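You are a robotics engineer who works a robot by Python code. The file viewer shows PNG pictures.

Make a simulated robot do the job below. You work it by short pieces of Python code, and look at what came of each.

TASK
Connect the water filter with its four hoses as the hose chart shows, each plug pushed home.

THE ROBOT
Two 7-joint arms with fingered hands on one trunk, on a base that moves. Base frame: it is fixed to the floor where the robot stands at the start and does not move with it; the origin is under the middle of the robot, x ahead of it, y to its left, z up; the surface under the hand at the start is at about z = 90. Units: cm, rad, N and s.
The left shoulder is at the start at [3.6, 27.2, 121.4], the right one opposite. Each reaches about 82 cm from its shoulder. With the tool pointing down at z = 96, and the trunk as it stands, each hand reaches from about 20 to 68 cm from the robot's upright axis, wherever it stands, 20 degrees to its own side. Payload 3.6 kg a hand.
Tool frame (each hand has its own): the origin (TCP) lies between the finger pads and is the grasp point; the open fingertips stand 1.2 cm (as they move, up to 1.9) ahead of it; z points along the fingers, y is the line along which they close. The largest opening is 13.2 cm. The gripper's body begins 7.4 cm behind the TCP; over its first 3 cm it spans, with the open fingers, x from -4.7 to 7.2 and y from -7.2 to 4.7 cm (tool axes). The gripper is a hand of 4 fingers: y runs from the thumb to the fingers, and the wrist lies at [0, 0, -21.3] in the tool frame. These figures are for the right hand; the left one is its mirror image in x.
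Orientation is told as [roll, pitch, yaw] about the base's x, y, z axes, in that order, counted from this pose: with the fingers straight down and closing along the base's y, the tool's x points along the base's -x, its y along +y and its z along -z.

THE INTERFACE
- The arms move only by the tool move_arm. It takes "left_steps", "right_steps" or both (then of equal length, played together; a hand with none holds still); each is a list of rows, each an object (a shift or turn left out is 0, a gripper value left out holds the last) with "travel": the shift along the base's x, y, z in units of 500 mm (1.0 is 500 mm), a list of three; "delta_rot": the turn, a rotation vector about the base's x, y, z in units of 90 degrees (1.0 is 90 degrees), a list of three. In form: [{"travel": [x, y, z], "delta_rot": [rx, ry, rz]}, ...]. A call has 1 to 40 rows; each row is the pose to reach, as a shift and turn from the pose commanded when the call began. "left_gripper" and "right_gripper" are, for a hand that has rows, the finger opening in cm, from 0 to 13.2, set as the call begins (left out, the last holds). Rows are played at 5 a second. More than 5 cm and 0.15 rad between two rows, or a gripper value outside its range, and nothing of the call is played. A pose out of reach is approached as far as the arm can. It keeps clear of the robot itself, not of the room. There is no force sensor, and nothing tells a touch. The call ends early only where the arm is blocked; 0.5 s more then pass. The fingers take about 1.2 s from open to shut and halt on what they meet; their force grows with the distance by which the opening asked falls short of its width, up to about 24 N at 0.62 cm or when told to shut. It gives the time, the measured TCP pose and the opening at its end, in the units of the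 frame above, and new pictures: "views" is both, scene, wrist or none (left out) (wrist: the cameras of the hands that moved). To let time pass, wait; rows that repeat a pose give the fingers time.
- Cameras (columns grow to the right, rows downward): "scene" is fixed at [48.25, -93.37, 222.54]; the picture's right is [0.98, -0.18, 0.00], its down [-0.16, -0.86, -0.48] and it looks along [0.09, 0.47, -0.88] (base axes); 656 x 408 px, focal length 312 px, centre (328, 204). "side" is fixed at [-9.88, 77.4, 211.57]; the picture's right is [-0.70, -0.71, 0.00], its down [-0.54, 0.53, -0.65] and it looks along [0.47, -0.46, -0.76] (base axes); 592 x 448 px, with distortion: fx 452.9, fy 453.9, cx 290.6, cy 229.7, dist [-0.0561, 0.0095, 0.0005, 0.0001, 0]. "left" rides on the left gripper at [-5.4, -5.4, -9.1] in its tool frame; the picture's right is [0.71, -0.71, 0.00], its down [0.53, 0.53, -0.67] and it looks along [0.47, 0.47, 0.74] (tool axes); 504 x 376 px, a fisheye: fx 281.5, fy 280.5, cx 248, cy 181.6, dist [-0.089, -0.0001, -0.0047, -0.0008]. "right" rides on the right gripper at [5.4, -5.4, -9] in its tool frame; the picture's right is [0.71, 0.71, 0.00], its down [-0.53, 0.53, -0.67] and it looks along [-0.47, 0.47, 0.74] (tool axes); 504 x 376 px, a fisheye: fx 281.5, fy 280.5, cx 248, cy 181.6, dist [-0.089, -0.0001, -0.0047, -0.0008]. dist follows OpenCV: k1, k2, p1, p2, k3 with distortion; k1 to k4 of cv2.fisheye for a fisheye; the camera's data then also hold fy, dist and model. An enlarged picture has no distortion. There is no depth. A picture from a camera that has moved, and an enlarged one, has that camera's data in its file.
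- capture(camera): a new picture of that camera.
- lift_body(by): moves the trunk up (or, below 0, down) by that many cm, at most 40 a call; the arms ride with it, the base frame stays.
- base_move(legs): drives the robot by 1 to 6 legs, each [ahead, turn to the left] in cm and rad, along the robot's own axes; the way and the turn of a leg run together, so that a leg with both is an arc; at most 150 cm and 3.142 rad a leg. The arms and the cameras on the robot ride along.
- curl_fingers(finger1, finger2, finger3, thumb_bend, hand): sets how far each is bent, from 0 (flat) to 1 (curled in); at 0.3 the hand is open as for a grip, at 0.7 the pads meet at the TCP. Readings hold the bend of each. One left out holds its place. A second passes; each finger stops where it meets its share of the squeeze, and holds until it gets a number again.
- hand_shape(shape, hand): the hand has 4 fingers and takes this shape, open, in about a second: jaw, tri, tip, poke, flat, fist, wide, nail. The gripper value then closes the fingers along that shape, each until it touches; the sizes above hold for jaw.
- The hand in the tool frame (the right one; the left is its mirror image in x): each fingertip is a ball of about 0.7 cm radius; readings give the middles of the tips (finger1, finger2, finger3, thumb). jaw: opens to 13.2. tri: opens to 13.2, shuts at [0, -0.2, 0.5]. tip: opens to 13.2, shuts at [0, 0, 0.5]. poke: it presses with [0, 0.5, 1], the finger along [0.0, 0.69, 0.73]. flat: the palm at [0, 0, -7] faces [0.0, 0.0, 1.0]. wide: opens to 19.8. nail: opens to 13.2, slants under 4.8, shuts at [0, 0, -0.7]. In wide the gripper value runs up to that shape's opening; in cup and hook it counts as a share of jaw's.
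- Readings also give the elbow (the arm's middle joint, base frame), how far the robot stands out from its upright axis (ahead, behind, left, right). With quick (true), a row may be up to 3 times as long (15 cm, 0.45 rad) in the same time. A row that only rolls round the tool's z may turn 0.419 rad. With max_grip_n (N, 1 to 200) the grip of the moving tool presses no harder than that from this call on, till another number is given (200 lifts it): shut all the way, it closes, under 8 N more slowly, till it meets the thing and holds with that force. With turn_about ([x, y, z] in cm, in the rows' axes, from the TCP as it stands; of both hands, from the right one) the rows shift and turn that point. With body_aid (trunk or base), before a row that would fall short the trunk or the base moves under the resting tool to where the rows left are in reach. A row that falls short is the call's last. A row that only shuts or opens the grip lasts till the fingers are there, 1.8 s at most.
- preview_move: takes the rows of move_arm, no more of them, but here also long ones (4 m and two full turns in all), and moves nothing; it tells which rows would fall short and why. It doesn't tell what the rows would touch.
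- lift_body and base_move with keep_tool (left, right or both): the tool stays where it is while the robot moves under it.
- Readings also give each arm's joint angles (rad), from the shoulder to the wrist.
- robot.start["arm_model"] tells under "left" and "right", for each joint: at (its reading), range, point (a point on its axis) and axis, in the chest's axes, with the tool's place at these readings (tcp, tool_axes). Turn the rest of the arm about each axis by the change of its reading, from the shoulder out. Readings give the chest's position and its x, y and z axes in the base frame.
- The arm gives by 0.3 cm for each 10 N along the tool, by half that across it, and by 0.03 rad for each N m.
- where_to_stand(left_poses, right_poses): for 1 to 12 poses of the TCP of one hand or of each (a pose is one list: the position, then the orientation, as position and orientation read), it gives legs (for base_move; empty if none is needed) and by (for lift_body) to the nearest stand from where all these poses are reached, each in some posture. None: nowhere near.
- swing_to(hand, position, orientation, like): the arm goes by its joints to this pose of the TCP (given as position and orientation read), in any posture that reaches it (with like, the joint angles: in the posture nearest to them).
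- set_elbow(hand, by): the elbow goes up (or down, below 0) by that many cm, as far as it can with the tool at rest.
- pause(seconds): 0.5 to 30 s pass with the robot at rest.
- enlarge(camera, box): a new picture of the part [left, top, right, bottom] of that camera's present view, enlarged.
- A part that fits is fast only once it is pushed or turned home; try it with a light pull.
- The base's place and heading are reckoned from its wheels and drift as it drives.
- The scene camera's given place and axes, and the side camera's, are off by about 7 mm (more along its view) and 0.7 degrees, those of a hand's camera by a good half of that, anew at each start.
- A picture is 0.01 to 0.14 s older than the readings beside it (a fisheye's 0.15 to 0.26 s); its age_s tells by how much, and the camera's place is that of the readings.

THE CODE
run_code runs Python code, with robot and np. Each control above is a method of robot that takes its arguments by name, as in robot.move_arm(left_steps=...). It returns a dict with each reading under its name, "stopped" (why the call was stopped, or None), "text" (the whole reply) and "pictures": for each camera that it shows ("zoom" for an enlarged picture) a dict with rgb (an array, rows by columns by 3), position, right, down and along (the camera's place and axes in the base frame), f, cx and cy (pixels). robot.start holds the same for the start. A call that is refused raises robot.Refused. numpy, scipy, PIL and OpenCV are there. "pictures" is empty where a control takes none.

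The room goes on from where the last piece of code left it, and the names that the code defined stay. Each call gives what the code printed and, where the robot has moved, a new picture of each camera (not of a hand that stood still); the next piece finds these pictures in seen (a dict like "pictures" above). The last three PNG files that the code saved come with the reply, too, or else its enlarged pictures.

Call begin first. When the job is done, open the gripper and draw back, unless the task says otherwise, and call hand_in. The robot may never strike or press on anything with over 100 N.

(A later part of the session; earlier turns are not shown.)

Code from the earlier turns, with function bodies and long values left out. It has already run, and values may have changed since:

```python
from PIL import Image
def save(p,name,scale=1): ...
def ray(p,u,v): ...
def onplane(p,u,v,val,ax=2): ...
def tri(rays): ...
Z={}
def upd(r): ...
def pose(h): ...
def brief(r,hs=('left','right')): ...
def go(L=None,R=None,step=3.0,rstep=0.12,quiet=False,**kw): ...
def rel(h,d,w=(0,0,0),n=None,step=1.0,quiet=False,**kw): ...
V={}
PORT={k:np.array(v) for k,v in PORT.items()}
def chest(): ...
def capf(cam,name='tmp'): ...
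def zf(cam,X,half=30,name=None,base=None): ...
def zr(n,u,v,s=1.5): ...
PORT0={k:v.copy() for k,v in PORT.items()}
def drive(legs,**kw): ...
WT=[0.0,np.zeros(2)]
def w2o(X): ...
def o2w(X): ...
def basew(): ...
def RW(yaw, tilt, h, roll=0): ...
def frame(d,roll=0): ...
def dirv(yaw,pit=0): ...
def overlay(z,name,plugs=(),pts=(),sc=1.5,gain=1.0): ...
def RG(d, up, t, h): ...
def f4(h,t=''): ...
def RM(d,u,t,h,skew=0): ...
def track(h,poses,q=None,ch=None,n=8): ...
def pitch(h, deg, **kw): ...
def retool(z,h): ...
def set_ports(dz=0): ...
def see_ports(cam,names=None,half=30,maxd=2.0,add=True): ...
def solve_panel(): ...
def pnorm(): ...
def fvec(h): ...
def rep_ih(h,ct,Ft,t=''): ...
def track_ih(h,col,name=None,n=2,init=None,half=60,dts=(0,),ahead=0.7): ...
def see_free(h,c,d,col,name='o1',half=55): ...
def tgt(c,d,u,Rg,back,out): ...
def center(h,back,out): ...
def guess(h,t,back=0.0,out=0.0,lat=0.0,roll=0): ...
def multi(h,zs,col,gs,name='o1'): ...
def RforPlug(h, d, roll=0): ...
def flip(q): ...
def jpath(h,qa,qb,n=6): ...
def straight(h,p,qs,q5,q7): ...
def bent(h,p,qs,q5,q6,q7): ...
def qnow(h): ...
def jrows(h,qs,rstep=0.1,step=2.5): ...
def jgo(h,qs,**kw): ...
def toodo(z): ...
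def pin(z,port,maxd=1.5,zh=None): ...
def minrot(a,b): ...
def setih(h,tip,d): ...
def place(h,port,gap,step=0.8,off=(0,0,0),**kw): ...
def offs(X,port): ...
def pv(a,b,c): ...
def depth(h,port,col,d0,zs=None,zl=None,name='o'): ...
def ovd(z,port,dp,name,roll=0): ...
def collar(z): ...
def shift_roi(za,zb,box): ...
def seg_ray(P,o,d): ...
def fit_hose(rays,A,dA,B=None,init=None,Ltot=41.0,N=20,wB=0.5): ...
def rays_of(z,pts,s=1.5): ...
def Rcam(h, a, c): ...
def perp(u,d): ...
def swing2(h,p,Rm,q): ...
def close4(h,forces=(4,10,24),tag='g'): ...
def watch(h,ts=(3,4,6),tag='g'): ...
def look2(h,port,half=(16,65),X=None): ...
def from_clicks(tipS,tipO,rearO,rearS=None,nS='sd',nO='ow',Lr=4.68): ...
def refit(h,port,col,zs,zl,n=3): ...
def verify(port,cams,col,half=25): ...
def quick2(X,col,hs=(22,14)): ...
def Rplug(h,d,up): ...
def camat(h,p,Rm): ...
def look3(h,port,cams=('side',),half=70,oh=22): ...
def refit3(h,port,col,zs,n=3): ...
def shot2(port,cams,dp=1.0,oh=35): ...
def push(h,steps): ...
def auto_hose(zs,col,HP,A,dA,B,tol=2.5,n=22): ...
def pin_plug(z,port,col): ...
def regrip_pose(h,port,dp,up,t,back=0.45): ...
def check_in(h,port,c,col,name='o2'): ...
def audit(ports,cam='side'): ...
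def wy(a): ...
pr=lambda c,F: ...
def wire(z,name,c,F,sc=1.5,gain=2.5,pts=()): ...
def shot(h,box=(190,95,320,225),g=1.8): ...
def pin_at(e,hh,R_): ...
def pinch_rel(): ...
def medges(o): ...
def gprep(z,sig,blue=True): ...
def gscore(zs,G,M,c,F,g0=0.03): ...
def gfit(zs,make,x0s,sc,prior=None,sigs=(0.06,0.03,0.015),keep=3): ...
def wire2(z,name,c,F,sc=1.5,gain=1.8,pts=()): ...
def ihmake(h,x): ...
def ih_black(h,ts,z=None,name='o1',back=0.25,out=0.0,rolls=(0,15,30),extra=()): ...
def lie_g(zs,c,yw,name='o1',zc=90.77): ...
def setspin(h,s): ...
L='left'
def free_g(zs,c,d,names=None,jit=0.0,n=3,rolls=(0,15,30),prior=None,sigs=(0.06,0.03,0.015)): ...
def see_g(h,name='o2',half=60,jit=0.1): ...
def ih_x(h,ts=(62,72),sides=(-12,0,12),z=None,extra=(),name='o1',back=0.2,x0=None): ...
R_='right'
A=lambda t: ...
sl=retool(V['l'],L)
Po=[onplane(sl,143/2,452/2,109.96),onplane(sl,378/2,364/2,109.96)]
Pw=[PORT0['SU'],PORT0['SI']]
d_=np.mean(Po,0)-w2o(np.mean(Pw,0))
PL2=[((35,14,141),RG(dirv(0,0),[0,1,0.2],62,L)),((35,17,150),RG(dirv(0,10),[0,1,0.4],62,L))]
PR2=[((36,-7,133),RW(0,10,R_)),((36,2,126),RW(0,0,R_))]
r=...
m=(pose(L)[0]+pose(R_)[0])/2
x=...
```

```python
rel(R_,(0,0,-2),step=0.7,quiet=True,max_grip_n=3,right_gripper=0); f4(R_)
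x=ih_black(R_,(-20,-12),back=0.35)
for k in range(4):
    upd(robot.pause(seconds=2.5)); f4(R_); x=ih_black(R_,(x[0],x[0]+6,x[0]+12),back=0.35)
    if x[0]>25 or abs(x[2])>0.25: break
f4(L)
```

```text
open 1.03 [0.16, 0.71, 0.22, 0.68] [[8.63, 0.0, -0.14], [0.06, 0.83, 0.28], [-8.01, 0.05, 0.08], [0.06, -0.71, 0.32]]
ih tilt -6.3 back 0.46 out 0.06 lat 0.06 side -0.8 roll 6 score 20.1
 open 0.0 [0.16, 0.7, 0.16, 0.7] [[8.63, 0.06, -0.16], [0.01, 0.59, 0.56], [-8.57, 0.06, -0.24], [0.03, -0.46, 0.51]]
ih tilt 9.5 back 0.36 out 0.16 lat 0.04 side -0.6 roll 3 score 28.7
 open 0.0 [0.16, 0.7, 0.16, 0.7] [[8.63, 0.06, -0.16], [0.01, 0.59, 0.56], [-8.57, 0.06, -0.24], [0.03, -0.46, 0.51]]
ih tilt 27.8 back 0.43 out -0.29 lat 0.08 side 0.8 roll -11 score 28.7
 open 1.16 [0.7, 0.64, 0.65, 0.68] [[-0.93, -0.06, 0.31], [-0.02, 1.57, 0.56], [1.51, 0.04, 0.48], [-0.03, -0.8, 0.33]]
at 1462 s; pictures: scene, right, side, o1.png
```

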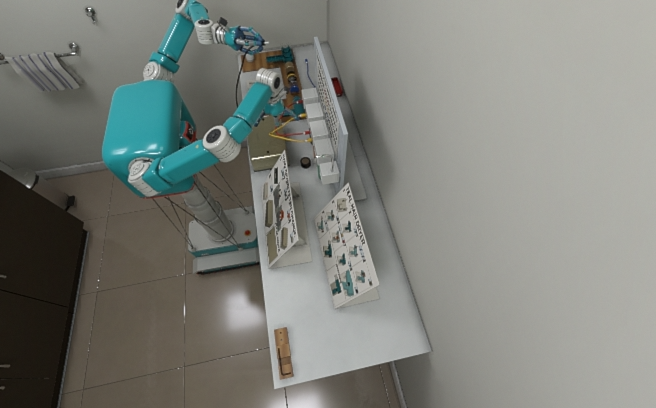

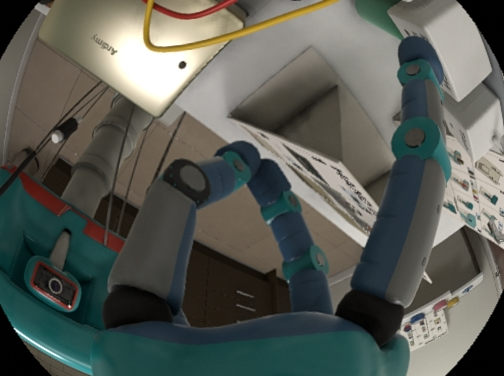

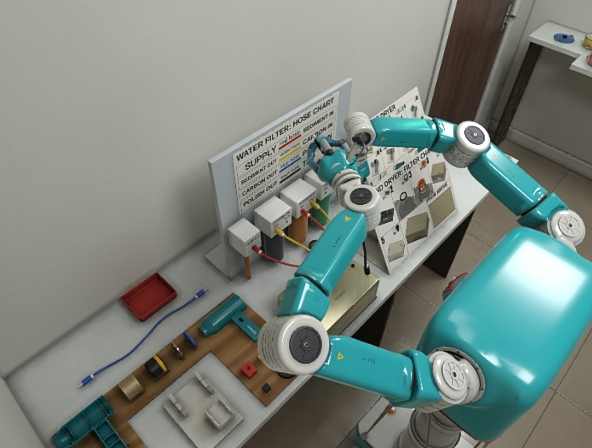

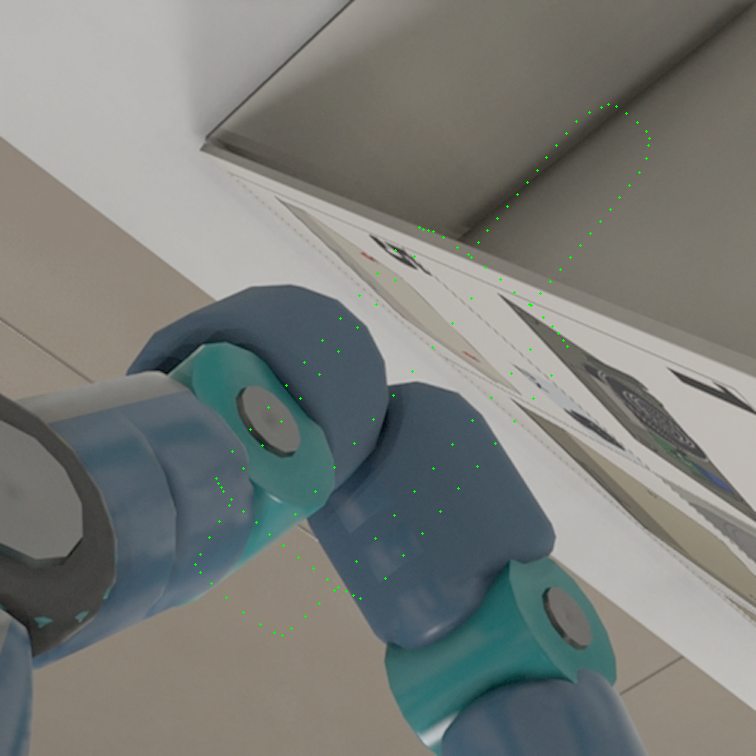

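```python
xl=ih_x(L,ts=(68,78,86),back=0.1)
zf('scene',o2w(pose(L)[0]),18,'zs'); f4(L)
zf('side',(35,14,122),70,'zc')
```

```text
left ih tilt 78.7 back 0.08 out -0.07 lat -0.55 side 6.0 roll 36 score 46.4 (lat0 -0.48 out0 -0.07)
 open 1.16 [0.7, 0.64, 0.65, 0.68] [[-0.93, -0.06, 0.31], [-0.02, 1.57, 0.56], [1.51, 0.04, 0.48], [-0.03, -0.8, 0.33]]
at 1468 s; pictures: o1.png, zs.png, zc.png
```

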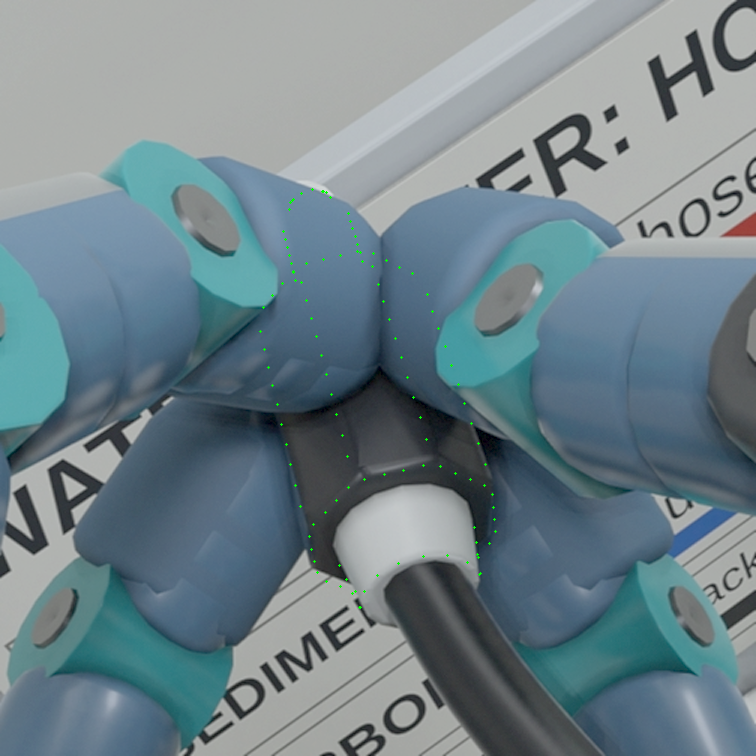

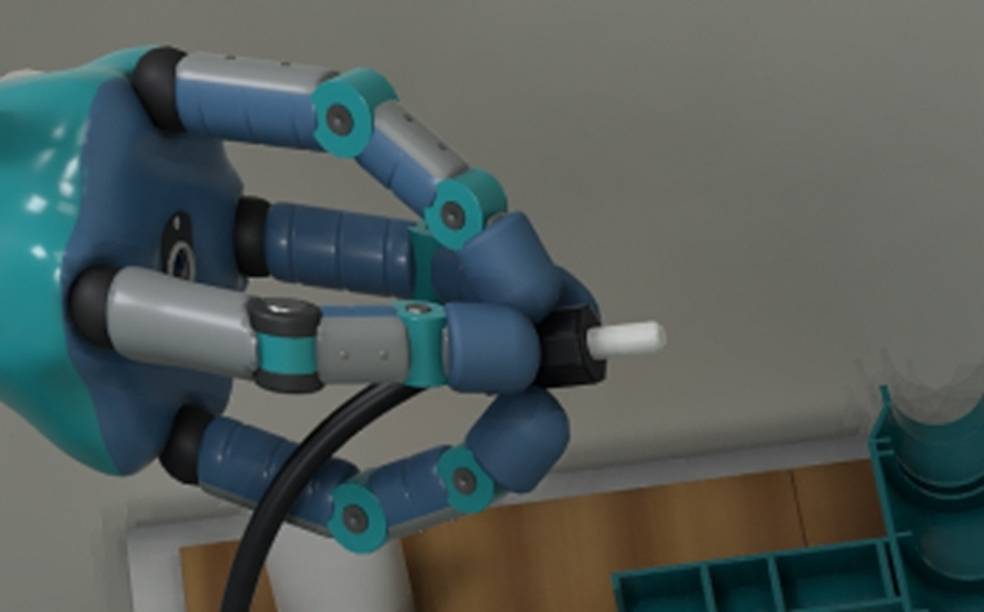

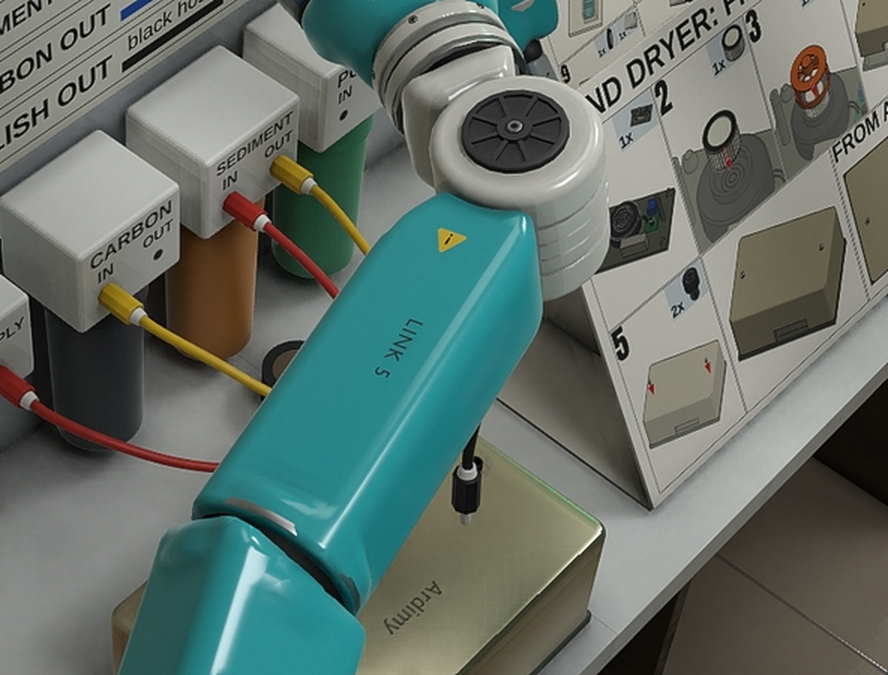

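```python
rel(L,(0,0,0),n=4,quiet=True,max_grip_n=24,left_gripper=0); f4(L)
cH=tri([zr('zs',0,0),zr('zs',1,1)]) if False else None
Z['zc']=toodo(Z['zc']); print(onplane(Z['zc'],467/1.5,491/1.5,113))
track(L,[((34,8,156),RG(dirv(0,20),[0,1,0],70,L))])
dH=np.array([0,0,-1.]); c_=np.array([27,2,119.])
Rt=RW(wy(1.5),30,R_,-8)
for az in (-110,-90,-70,-50):
    Rg=RM(dH,dirv(az),32,R_); print(az)
    track(R_,[((34,-12,128),RW(0,0,R_)),(c_+8*dirv(az)-.5*Rg[:,2],Rg),(c_-.5*Rg[:,2],Rg),((40,-6,126),Rt)])
```

```text
open 1.21 [0.71, 0.65, 0.66, 0.68] [[-0.68, 0.0, 0.23], [-0.03, 1.43, 0.36], [1.51, 0.04, 0.48], [-0.03, -0.56, 0.22]]
[ 23.18  14.96 113.  ]
left [ 34   8 156] [ 2.15  0.9  -1.38  1.95  0.31 -1.17 -2.3 ] err 0.0 margin 0.15 elbow [ 11.  44. 148.] wrist [ 15.  15. 149.]
-110
right [ 34 -12 128] [ 2.06  0.88 -1.63  1.32 -1.01  1.65 -0.75] err 0.0 margin 0.27 elbow [ 13. -31. 145.] wrist [ 34. -12. 149.]
right [ 24.1  -5.9 119.3] [ 1.92  1.44 -1.91  2.3  -0.82  0.2   0.98] err 0.0 margin 0.19 elbow [  3. -46. 141.] wrist [ 18. -23. 131.]
right [ 26.9   1.6 119.3] [ 2.06  1.12 -2.02  2.18 -0.91  0.03  1.24] err 0.0 margin 0.20 elbow [  9. -38. 144.] wrist [ 21. -15. 131.]
right [ 40  -6 126] [ 2.08  0.78 -1.65  1.54 -1.52  1.34 -0.46] err 0.0 margin 0.47 elbow [ 14. -28. 146.] wrist [ 29.  -4. 144.]
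-90
right [ 34 -12 128] [ 2.06  0.88 -1.63  1.32 -1.01  1.65 -0.75] err 0.0 margin 0.27 elbow [ 13. -31. 145.] wrist [ 34. -12. 149.]
right [ 27.   -6.4 119.3] [ 1.65  1.32 -1.62  1.93 -0.37  0.7   0.32] err 0.0 margin 0.36 elbow [  7. -45. 137.] wrist [ 27. -24. 131.]
right [ 27.    1.6 119.3] [ 1.69  1.12 -1.59  1.93 -0.48  0.54  0.52] err 0.0 margin 0.55 elbow [ 12. -40. 137.] wrist [ 27. -16. 131.]
right [ 40  -6 126] [ 2.12  0.77 -1.72  1.54 -1.48  1.3  -0.47] err 0.0 margin 0.65 elbow [ 13. -28. 147.] wrist [ 29.  -4. 144.]
-70
right [ 34 -12 128] [ 2.06  0.88 -1.63  1.32 -1.01  1.65 -0.75] err 0.0 margin 0.27 elbow [ 13. -31. 145.] wrist [ 34. -12. 149.]
right [ 29.9  -5.9 119.3] [ 1.64  1.07 -1.61  1.5  -0.26  1.16  0.03] err 0.0 margin 0.33 elbow [ 13. -39. 135.] wrist [ 36. -23. 131.]
right [ 27.1   1.6 119.3] [ 1.64  0.97 -1.54  1.63 -0.33  0.97  0.18] err 0.0 margin 0.85 elbow [ 14. -37. 135.] wrist [ 33. -15. 131.]
right [ 40  -6 126] [ 2.14  0.77 -1.75  1.54 -1.46  1.28 -0.47] err 0.0 margin 0.59 elbow [ 13. -27. 147.] wrist [ 29.  -4. 144.]
-50
right [ 34 -12 128] [ 2.06  0.88 -1.63  1.32 -1.01  1.65 -0.75] err 0.0 margin 0.27 elbow [ 13. -31. 145.] wrist [ 34. -12. 149.]
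right [ 32.4  -4.5 119.3] [ 1.67  0.73 -1.65  0.97 -0.23  1.64 -0.21] err 0.0 margin 0.24 elbow [ 18. -30. 134.] wrist [ 44. -18. 131.]
right [ 27.3   1.7 119.3] [ 1.68  0.77 -1.58  1.3  -0.26  1.38 -0.07] err 0.0 margin 0.38 elbow [ 17. -31. 134.] wrist [ 39. -12. 131.]
right [ 40  -6 126] [ 2.18  0.76 -1.8   1.54 -1.42  1.24 -0.47] err 0.0 margin 0.45 elbow [ 12. -27. 148.] wrist [ 29.  -4. 144.]
at 1473 s; pictures: scene, side
```

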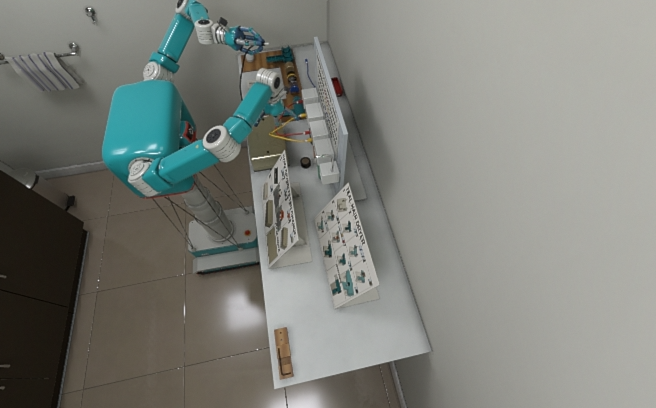

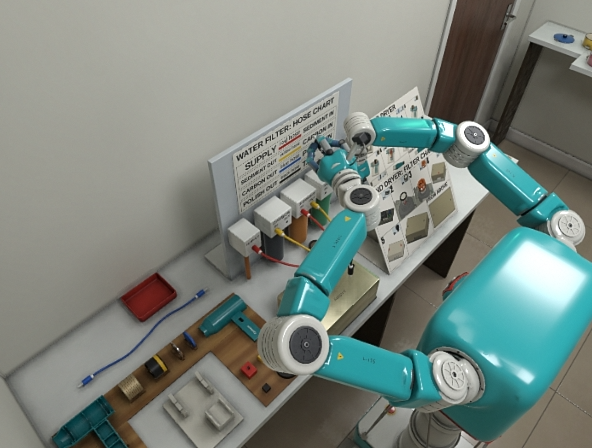

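```python
xl=ih_x(L,ts=(72,82),back=0.1)
zf('scene',o2w(pose(L)[0]),14,'zs'); zf('side',o2w(pose(L)[0]),24,'zc'); f4(L)
```

```text
left ih tilt 87.4 back 0.17 out -0.04 lat -0.59 side -3.7 roll 16 score 44.0 (lat0 -0.60 out0 -0.01)
 open 1.21 [0.71, 0.65, 0.66, 0.68] [[-0.68, 0.0, 0.23], [-0.03, 1.43, 0.36], [1.51, 0.04, 0.48], [-0.03, -0.56, 0.22]]
at 1477 s; pictures: o1.png, zs.png, zc.png
```

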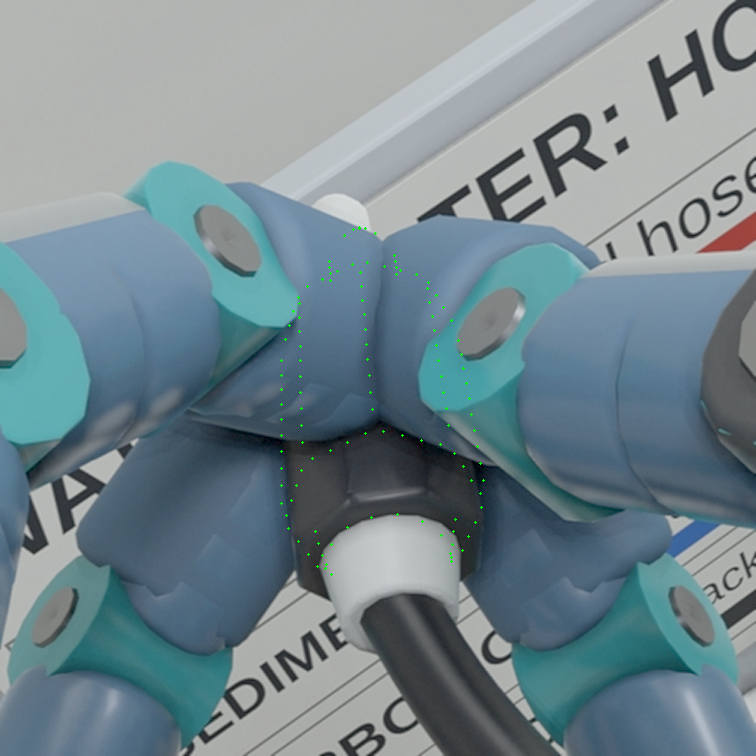

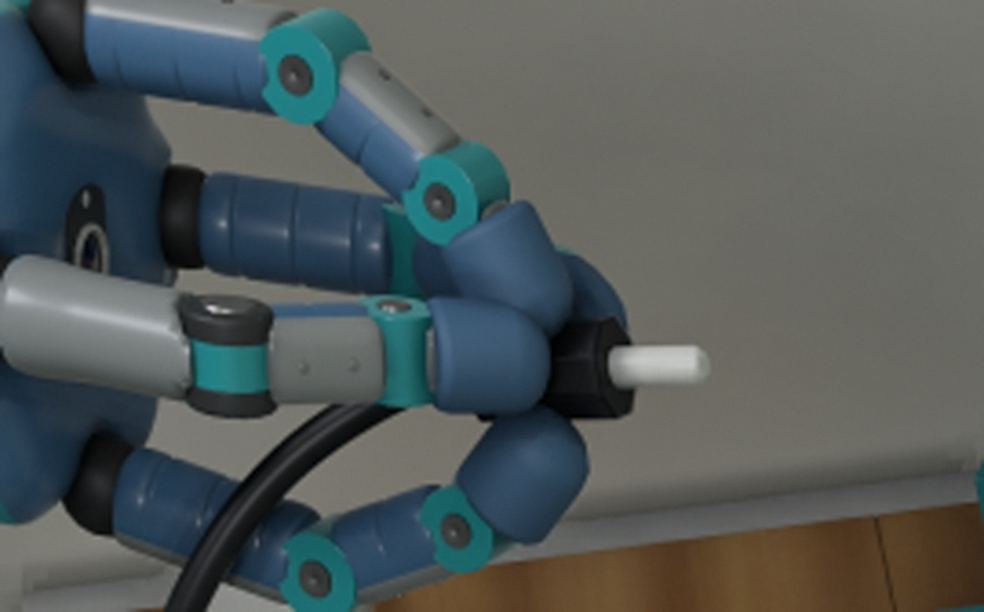

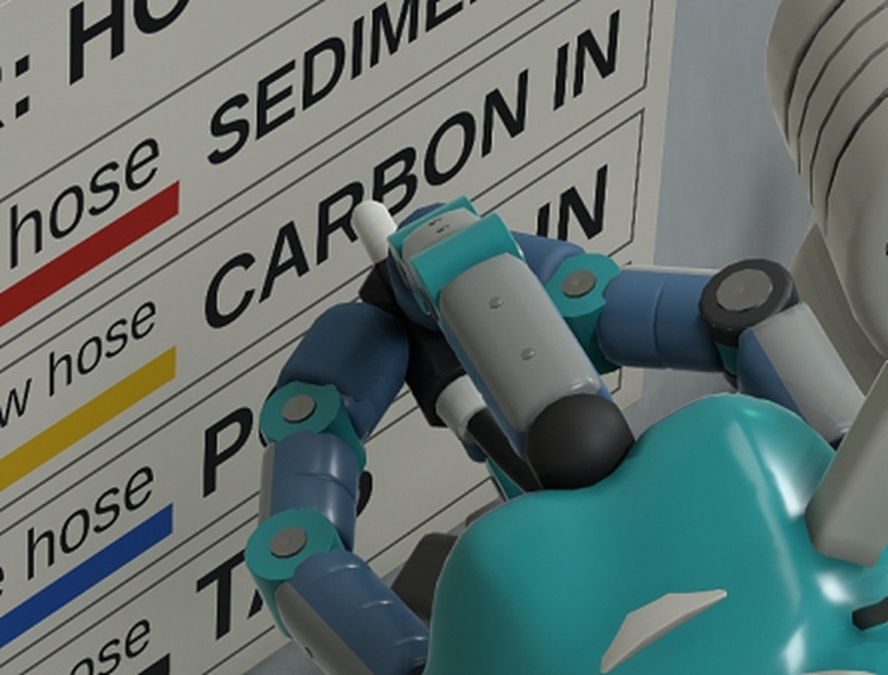

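```python
go(R=(np.array([34,-12,130.]),RW(0,0,R_)),step=3,right_gripper=4.2,max_grip_n=24)
Rg=RM(dH,dirv(-75),32,R_)
go(R=(np.array([29,-12,129.]),Rg),step=3)
go(L=(np.array([37,9,157.]),RG(dirv(0,20),[0,1,0],70,L)),step=0.8,rstep=0.04)
upd(robot.pause(seconds=10)); f4(L); f4(R_)
zs_=toodo(zf('side',(34,6,120),40)); zc_=toodo(zf('scene',(34,6,120),26)); Z['sd'],Z['sc']=zs_,zc_
save(zs_,'o1.png',1.5); save(zc_,'o2.png',1.5)
```

```text
right [ 34.15 -11.78 129.73] [-0.1, -0.1, -179.7] open 4.14 q [1.93, 0.85, -1.33, 1.26, -1.18, 1.83, -0.7] elb [14.0, -31.0, 143.0]
right [ 28.85 -12.09 129.17] [1.3, -58.0, 104.0] open 4.14 q [1.6, 1.25, -1.3, 1.51, -0.36, 1.36, 0.3] elb [8.0, -43.0, 137.0]
left [ 37.11   9.02 156.99] [-119.3, -48.3, 91.6] open 1.22 q [1.95, 0.85, -1.13, 1.85, 0.27, -1.12, -2.52] elb [14.0, 44.0, 143.0]
 open 1.22 [0.72, 0.65, 0.66, 0.68] [[-0.57, -0.05, 0.27], [-0.02, 1.59, 0.4], [1.51, 0.04, 0.48], [-0.03, -0.49, 0.32]]
 open 4.14 [0.06, 0.57, 0.06, 0.58] [[9.52, -0.04, -0.95], [-0.03, 2.74, 0.5], [-9.61, 0.01, -0.88], [-0.02, -2.66, 0.41]]
at 1495 s; pictures: scene, right, left, side, o1.png, o2.png
```

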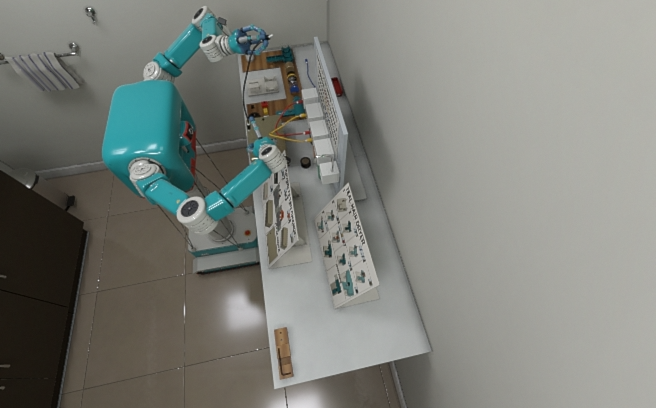

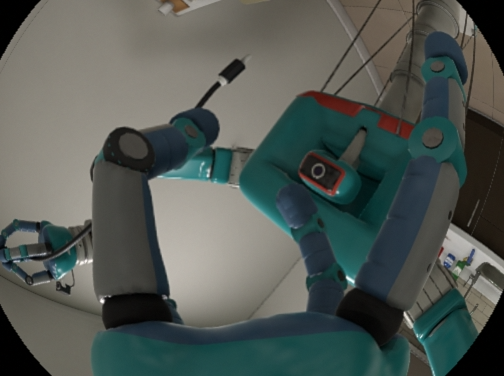

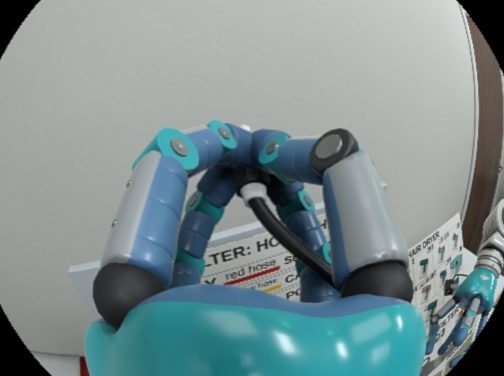

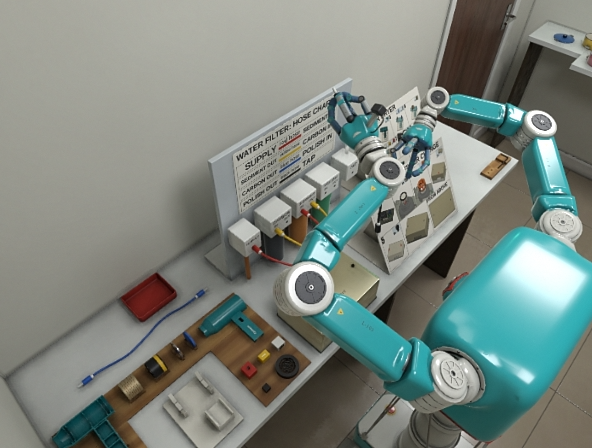

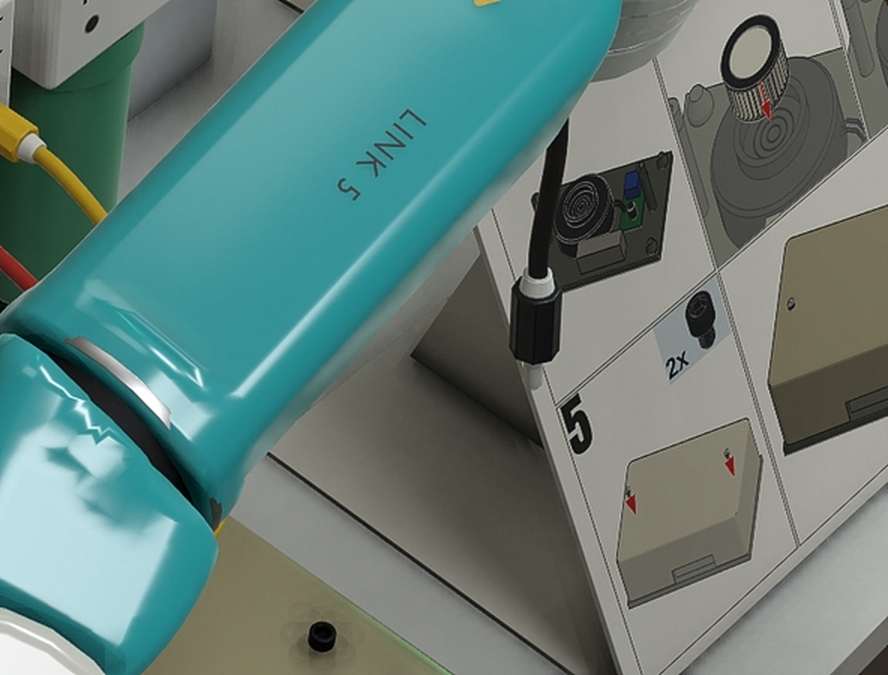

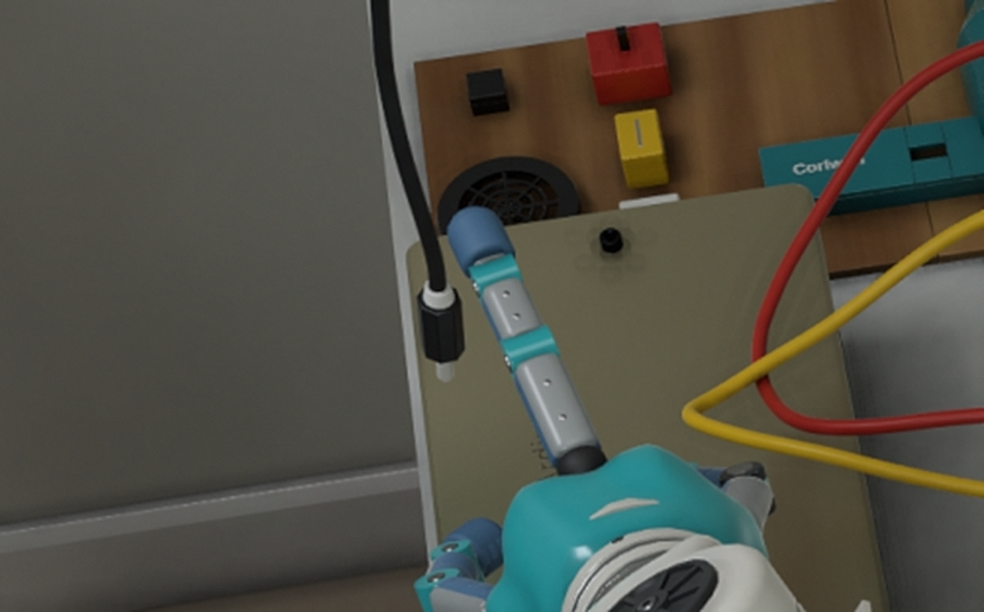

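```python
ims=[shot(L)]
rel(L,(0,0,0),n=4,quiet=True,left_gripper=0.9); f4(L); ims.append(shot(L))
upd(robot.pause(seconds=4)); f4(L); ims.append(shot(L))
Image.fromarray(np.hstack(ims)).save('g.png')
A_=tri([zr('sd',539,276),zr('sc',437,289)]); B_=tri([zr('sd',534,384),zr('sc',446,376)]); print(A_,B_)
```

```text
open 1.08 [0.71, 0.64, 0.65, 0.68] [[-0.61, 0.03, 0.32], [-0.02, 1.67, 0.51], [1.51, 0.04, 0.48], [0.02, -0.67, 0.38]]
 open 0.86 [0.69, 0.64, 0.63, 0.68] [[-0.89, 0.01, 0.51], [0.02, 1.58, 0.52], [1.75, -0.05, 0.6], [0.03, -0.91, 0.47]]
(array([ 24.36,   4.03, 123.12]), [0.004419140854152429, 0.004419140854149415]) (array([ 23.67,   4.13, 118.56]), [0.02255423304524762, 0.022554233045249315])
at 1500 s; pictures: scene, left, side, g.png
```

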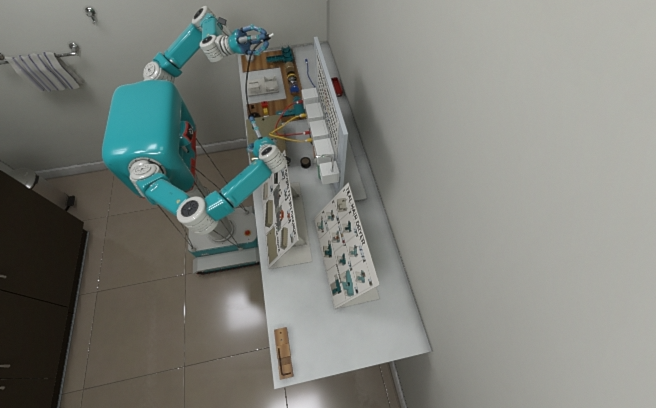

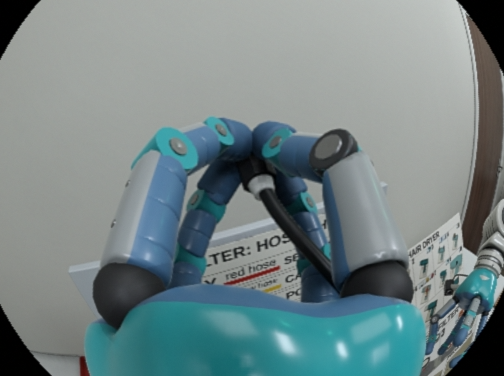

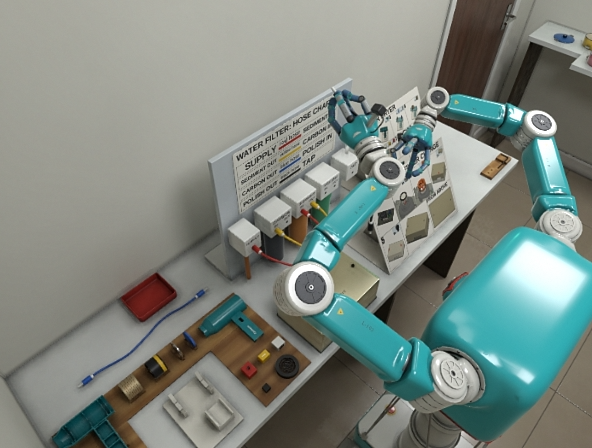

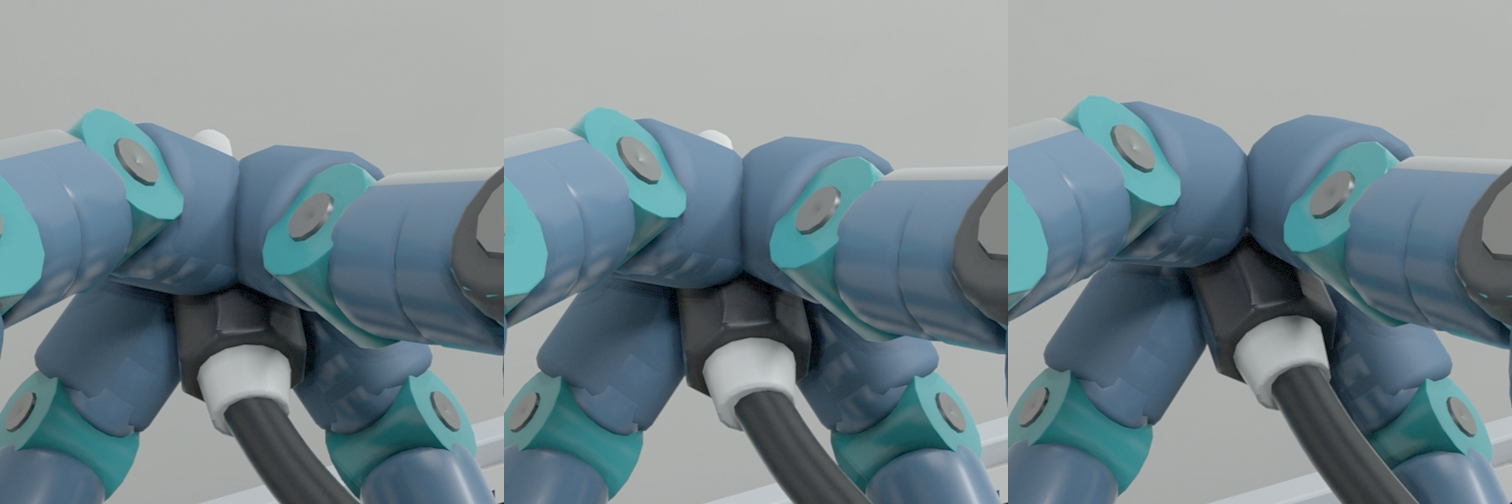

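```python
ims=[shot(L)]
dH=B_[0]-A_[0]; dH/=np.linalg.norm(dH); cH=A_[0]+1.9*dH
uH=perp(dirv(-75),dH); Rg=RM(dH,uH,32,R_)
go(R=(tgt(cH,dH,uH,Rg,0.35,9)+[0,0,1],Rg),step=2); f4(L); ims.append(shot(L))
upd(robot.pause(seconds=1)); f4(L); ims.append(shot(L))
Image.fromarray(np.hstack(ims)).save('g.png')
zr1=retool(zf(R_,cH,45),R_); overlay(zr1,'o1',[(cH,frame(dH))],gain=1.5); Z['r1']=zr1
```

```text
right [ 26.38  -5.15 122.26] [15.9, -60.4, 90.9] open 4.14 q [1.5, 1.16, -1.34, 1.68, -0.36, 1.12, 0.36] elb [11.0, -43.0, 133.0]
 open 0.84 [0.68, 0.64, 0.63, 0.69] [[-1.05, 0.01, 0.49], [0.02, 1.58, 0.52], [1.75, -0.05, 0.6], [-0.05, -0.9, 0.67]]
 open 0.84 [0.68, 0.64, 0.63, 0.69] [[-1.05, 0.01, 0.49], [0.02, 1.58, 0.52], [1.75, -0.05, 0.6], [-0.05, -0.9, 0.67]]
at 1505 s; pictures: scene, right, side, g.png, o1.png
```

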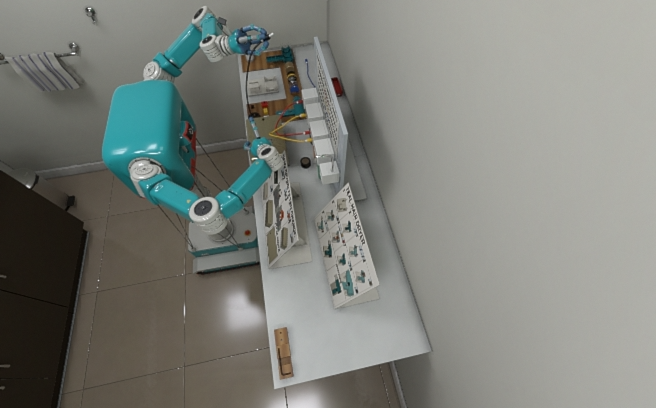

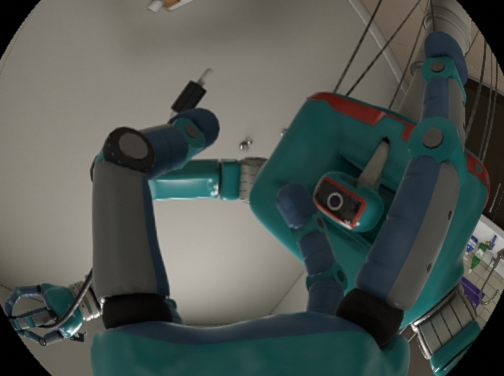

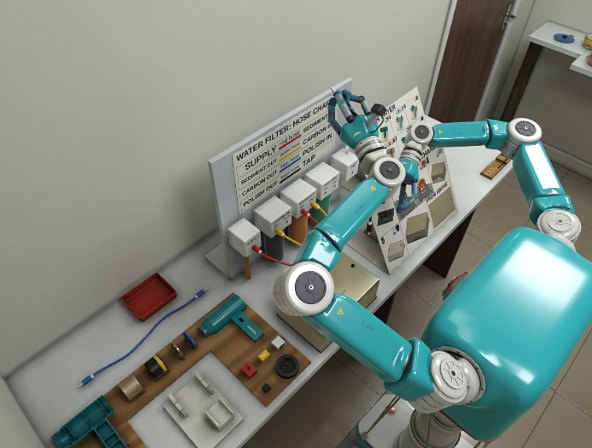

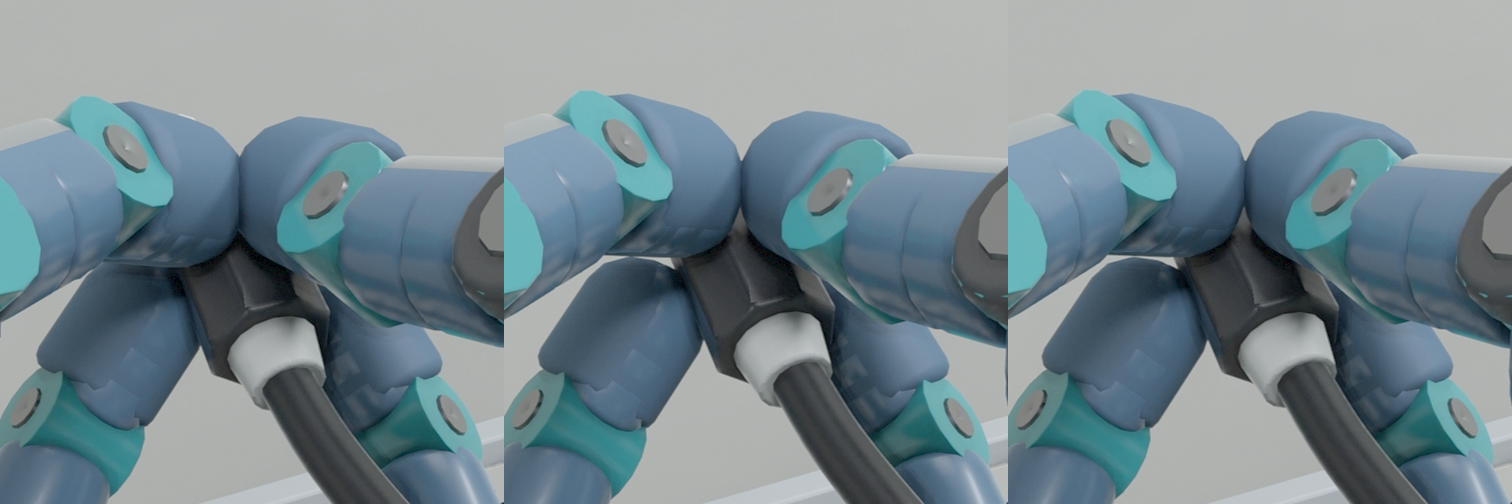

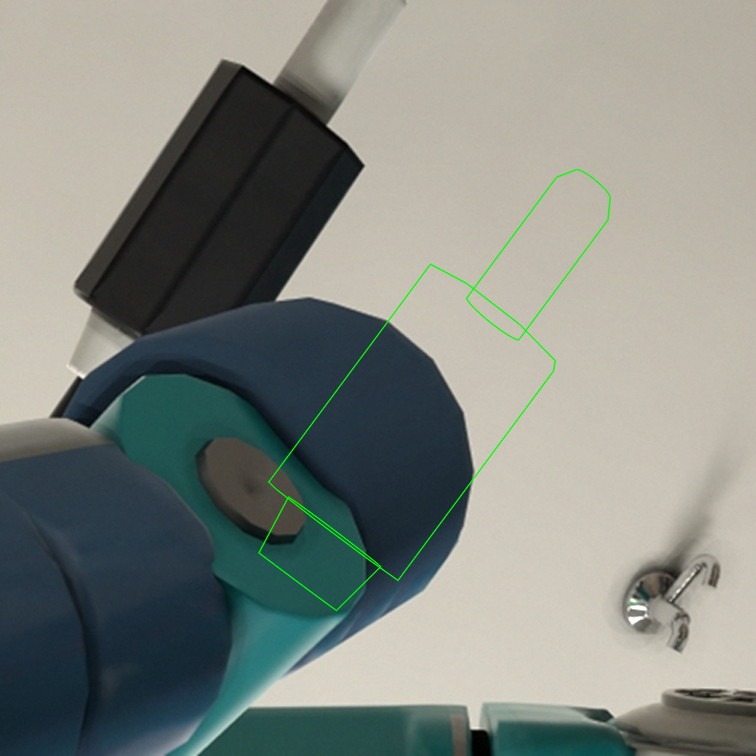

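```python
upd(robot.pause(seconds=6)); f4(L)
c_=cH+[2.3,0,0]
zs_=toodo(zf('side',o2w(c_),22)); zc_=toodo(zf('scene',o2w(c_),14)); Z['sd'],Z['sc']=zs_,zc_
zr1=retool(zf(R_,c_,45),R_); Z['r1']=zr1
save(zs_,'o1.png',1.5); save(zc_,'o2.png',1.5); save(zr1,'o3.png',1.5)
```

```text
open 0.84 [0.68, 0.64, 0.63, 0.69] [[-1.05, 0.01, 0.49], [0.02, 1.58, 0.52], [1.75, -0.05, 0.6], [-0.05, -0.9, 0.67]]
at 1514 s; pictures: scene, side, o1.png, o2.png, o3.png
```

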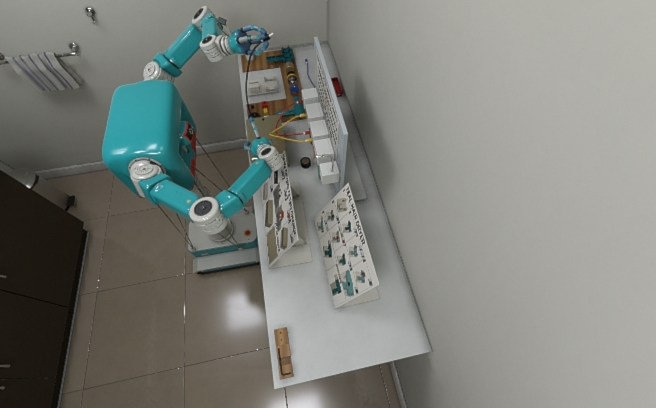

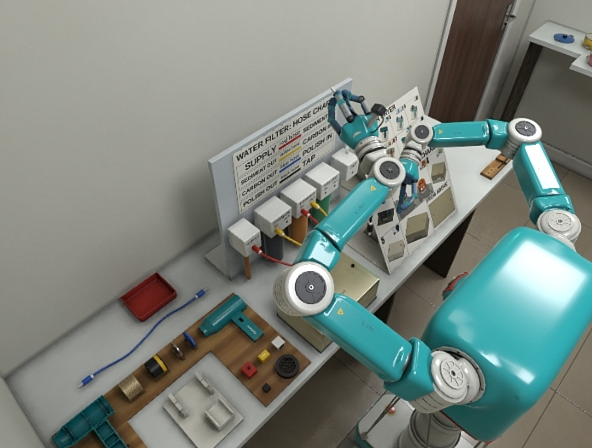

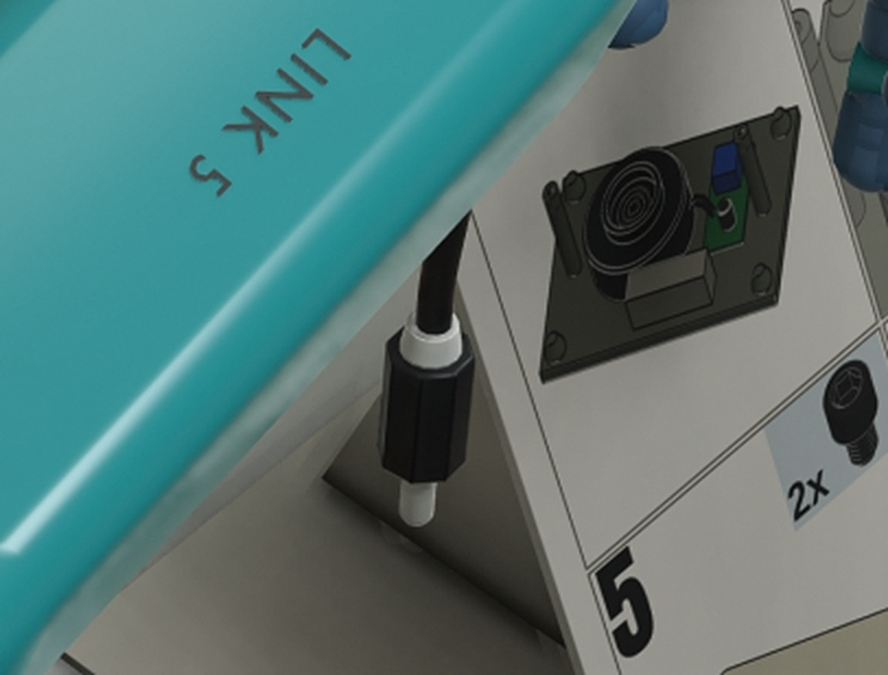

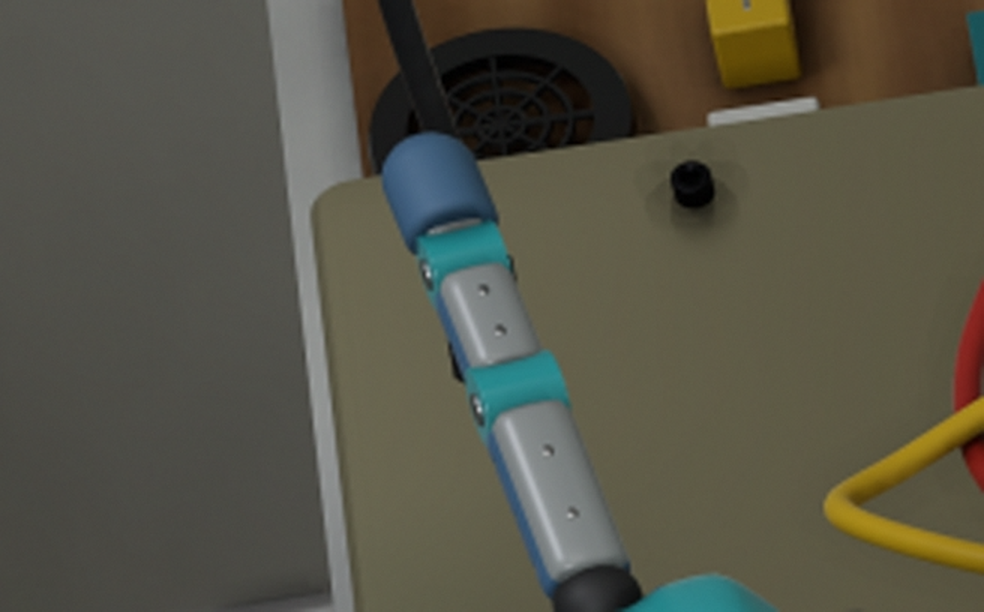

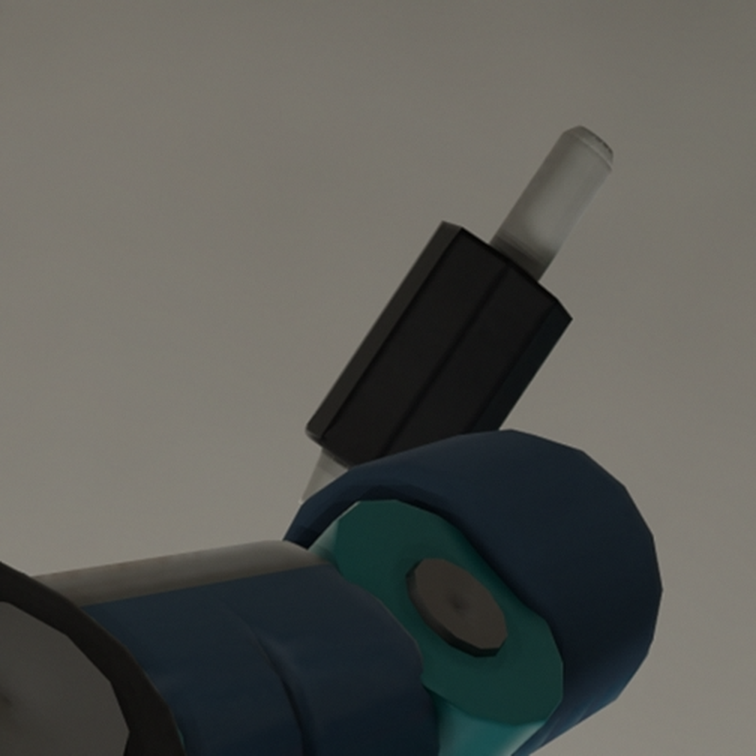

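```python
C_=tri([zr('sd',427,408),zr('r1',442,378)]); B_=tri([zr('sd',417,520),zr('r1',597,140)]); print(C_,B_)
dH=B_[0]-C_[0]; dH/=np.linalg.norm(dH); cH,FH=free_g([zr1],C_[0],dH,prior=lambda c,F:np.sum(np.cross(c-C_[0],ray(Z['sd'],427/1.5,408/1.5)[1])**2)/0.2**2+np.sum((F[:,0]-dH)**2)/0.04**2); dH=FH[:,0]
uH=perp(dirv(-75),dH); Rg=RM(dH,uH,32,R_); print(Rg.round(2))
go(R=(tgt(cH,dH,uH,Rg,0.35,7)+3.2*Rg[:,1],Rg),step=1.5,quiet=True)
go(R=(tgt(cH,dH,uH,Rg,0.35,2.3)+3.2*Rg[:,1],Rg),step=1.0)
zf('scene',o2w(cH+[0,0,5]),24,'zc'); zf('side',o2w(cH+[0,0,5]),40,'zs'); save(capf(R_,'r'),'right.png',2)
```

```text
(array([ 26.06,   5.06, 120.63]), [0.053559054934279565, 0.053559054934285595]) (array([ 25.82,   5.07, 117.8 ]), [0.06678859711203856, 0.06678859711203955])
fit [ 25.98   5.45 120.62] [-0.1   0.03 -0.99] score 85.8
[[ 0.05 -0.96 -0.27]
 [-0.49 -0.26  0.83]
 [-0.87  0.09 -0.48]]
right [ 23.89   1.9  121.31] [9.9, -61.0, 96.5] open 4.14 q [1.55, 1.06, -1.38, 1.81, -0.41, 0.88, 0.42] elb [13.0, -40.0, 134.0]
at 1517 s; pictures: scene, right, side, zc.png, zs.png, right.png
```

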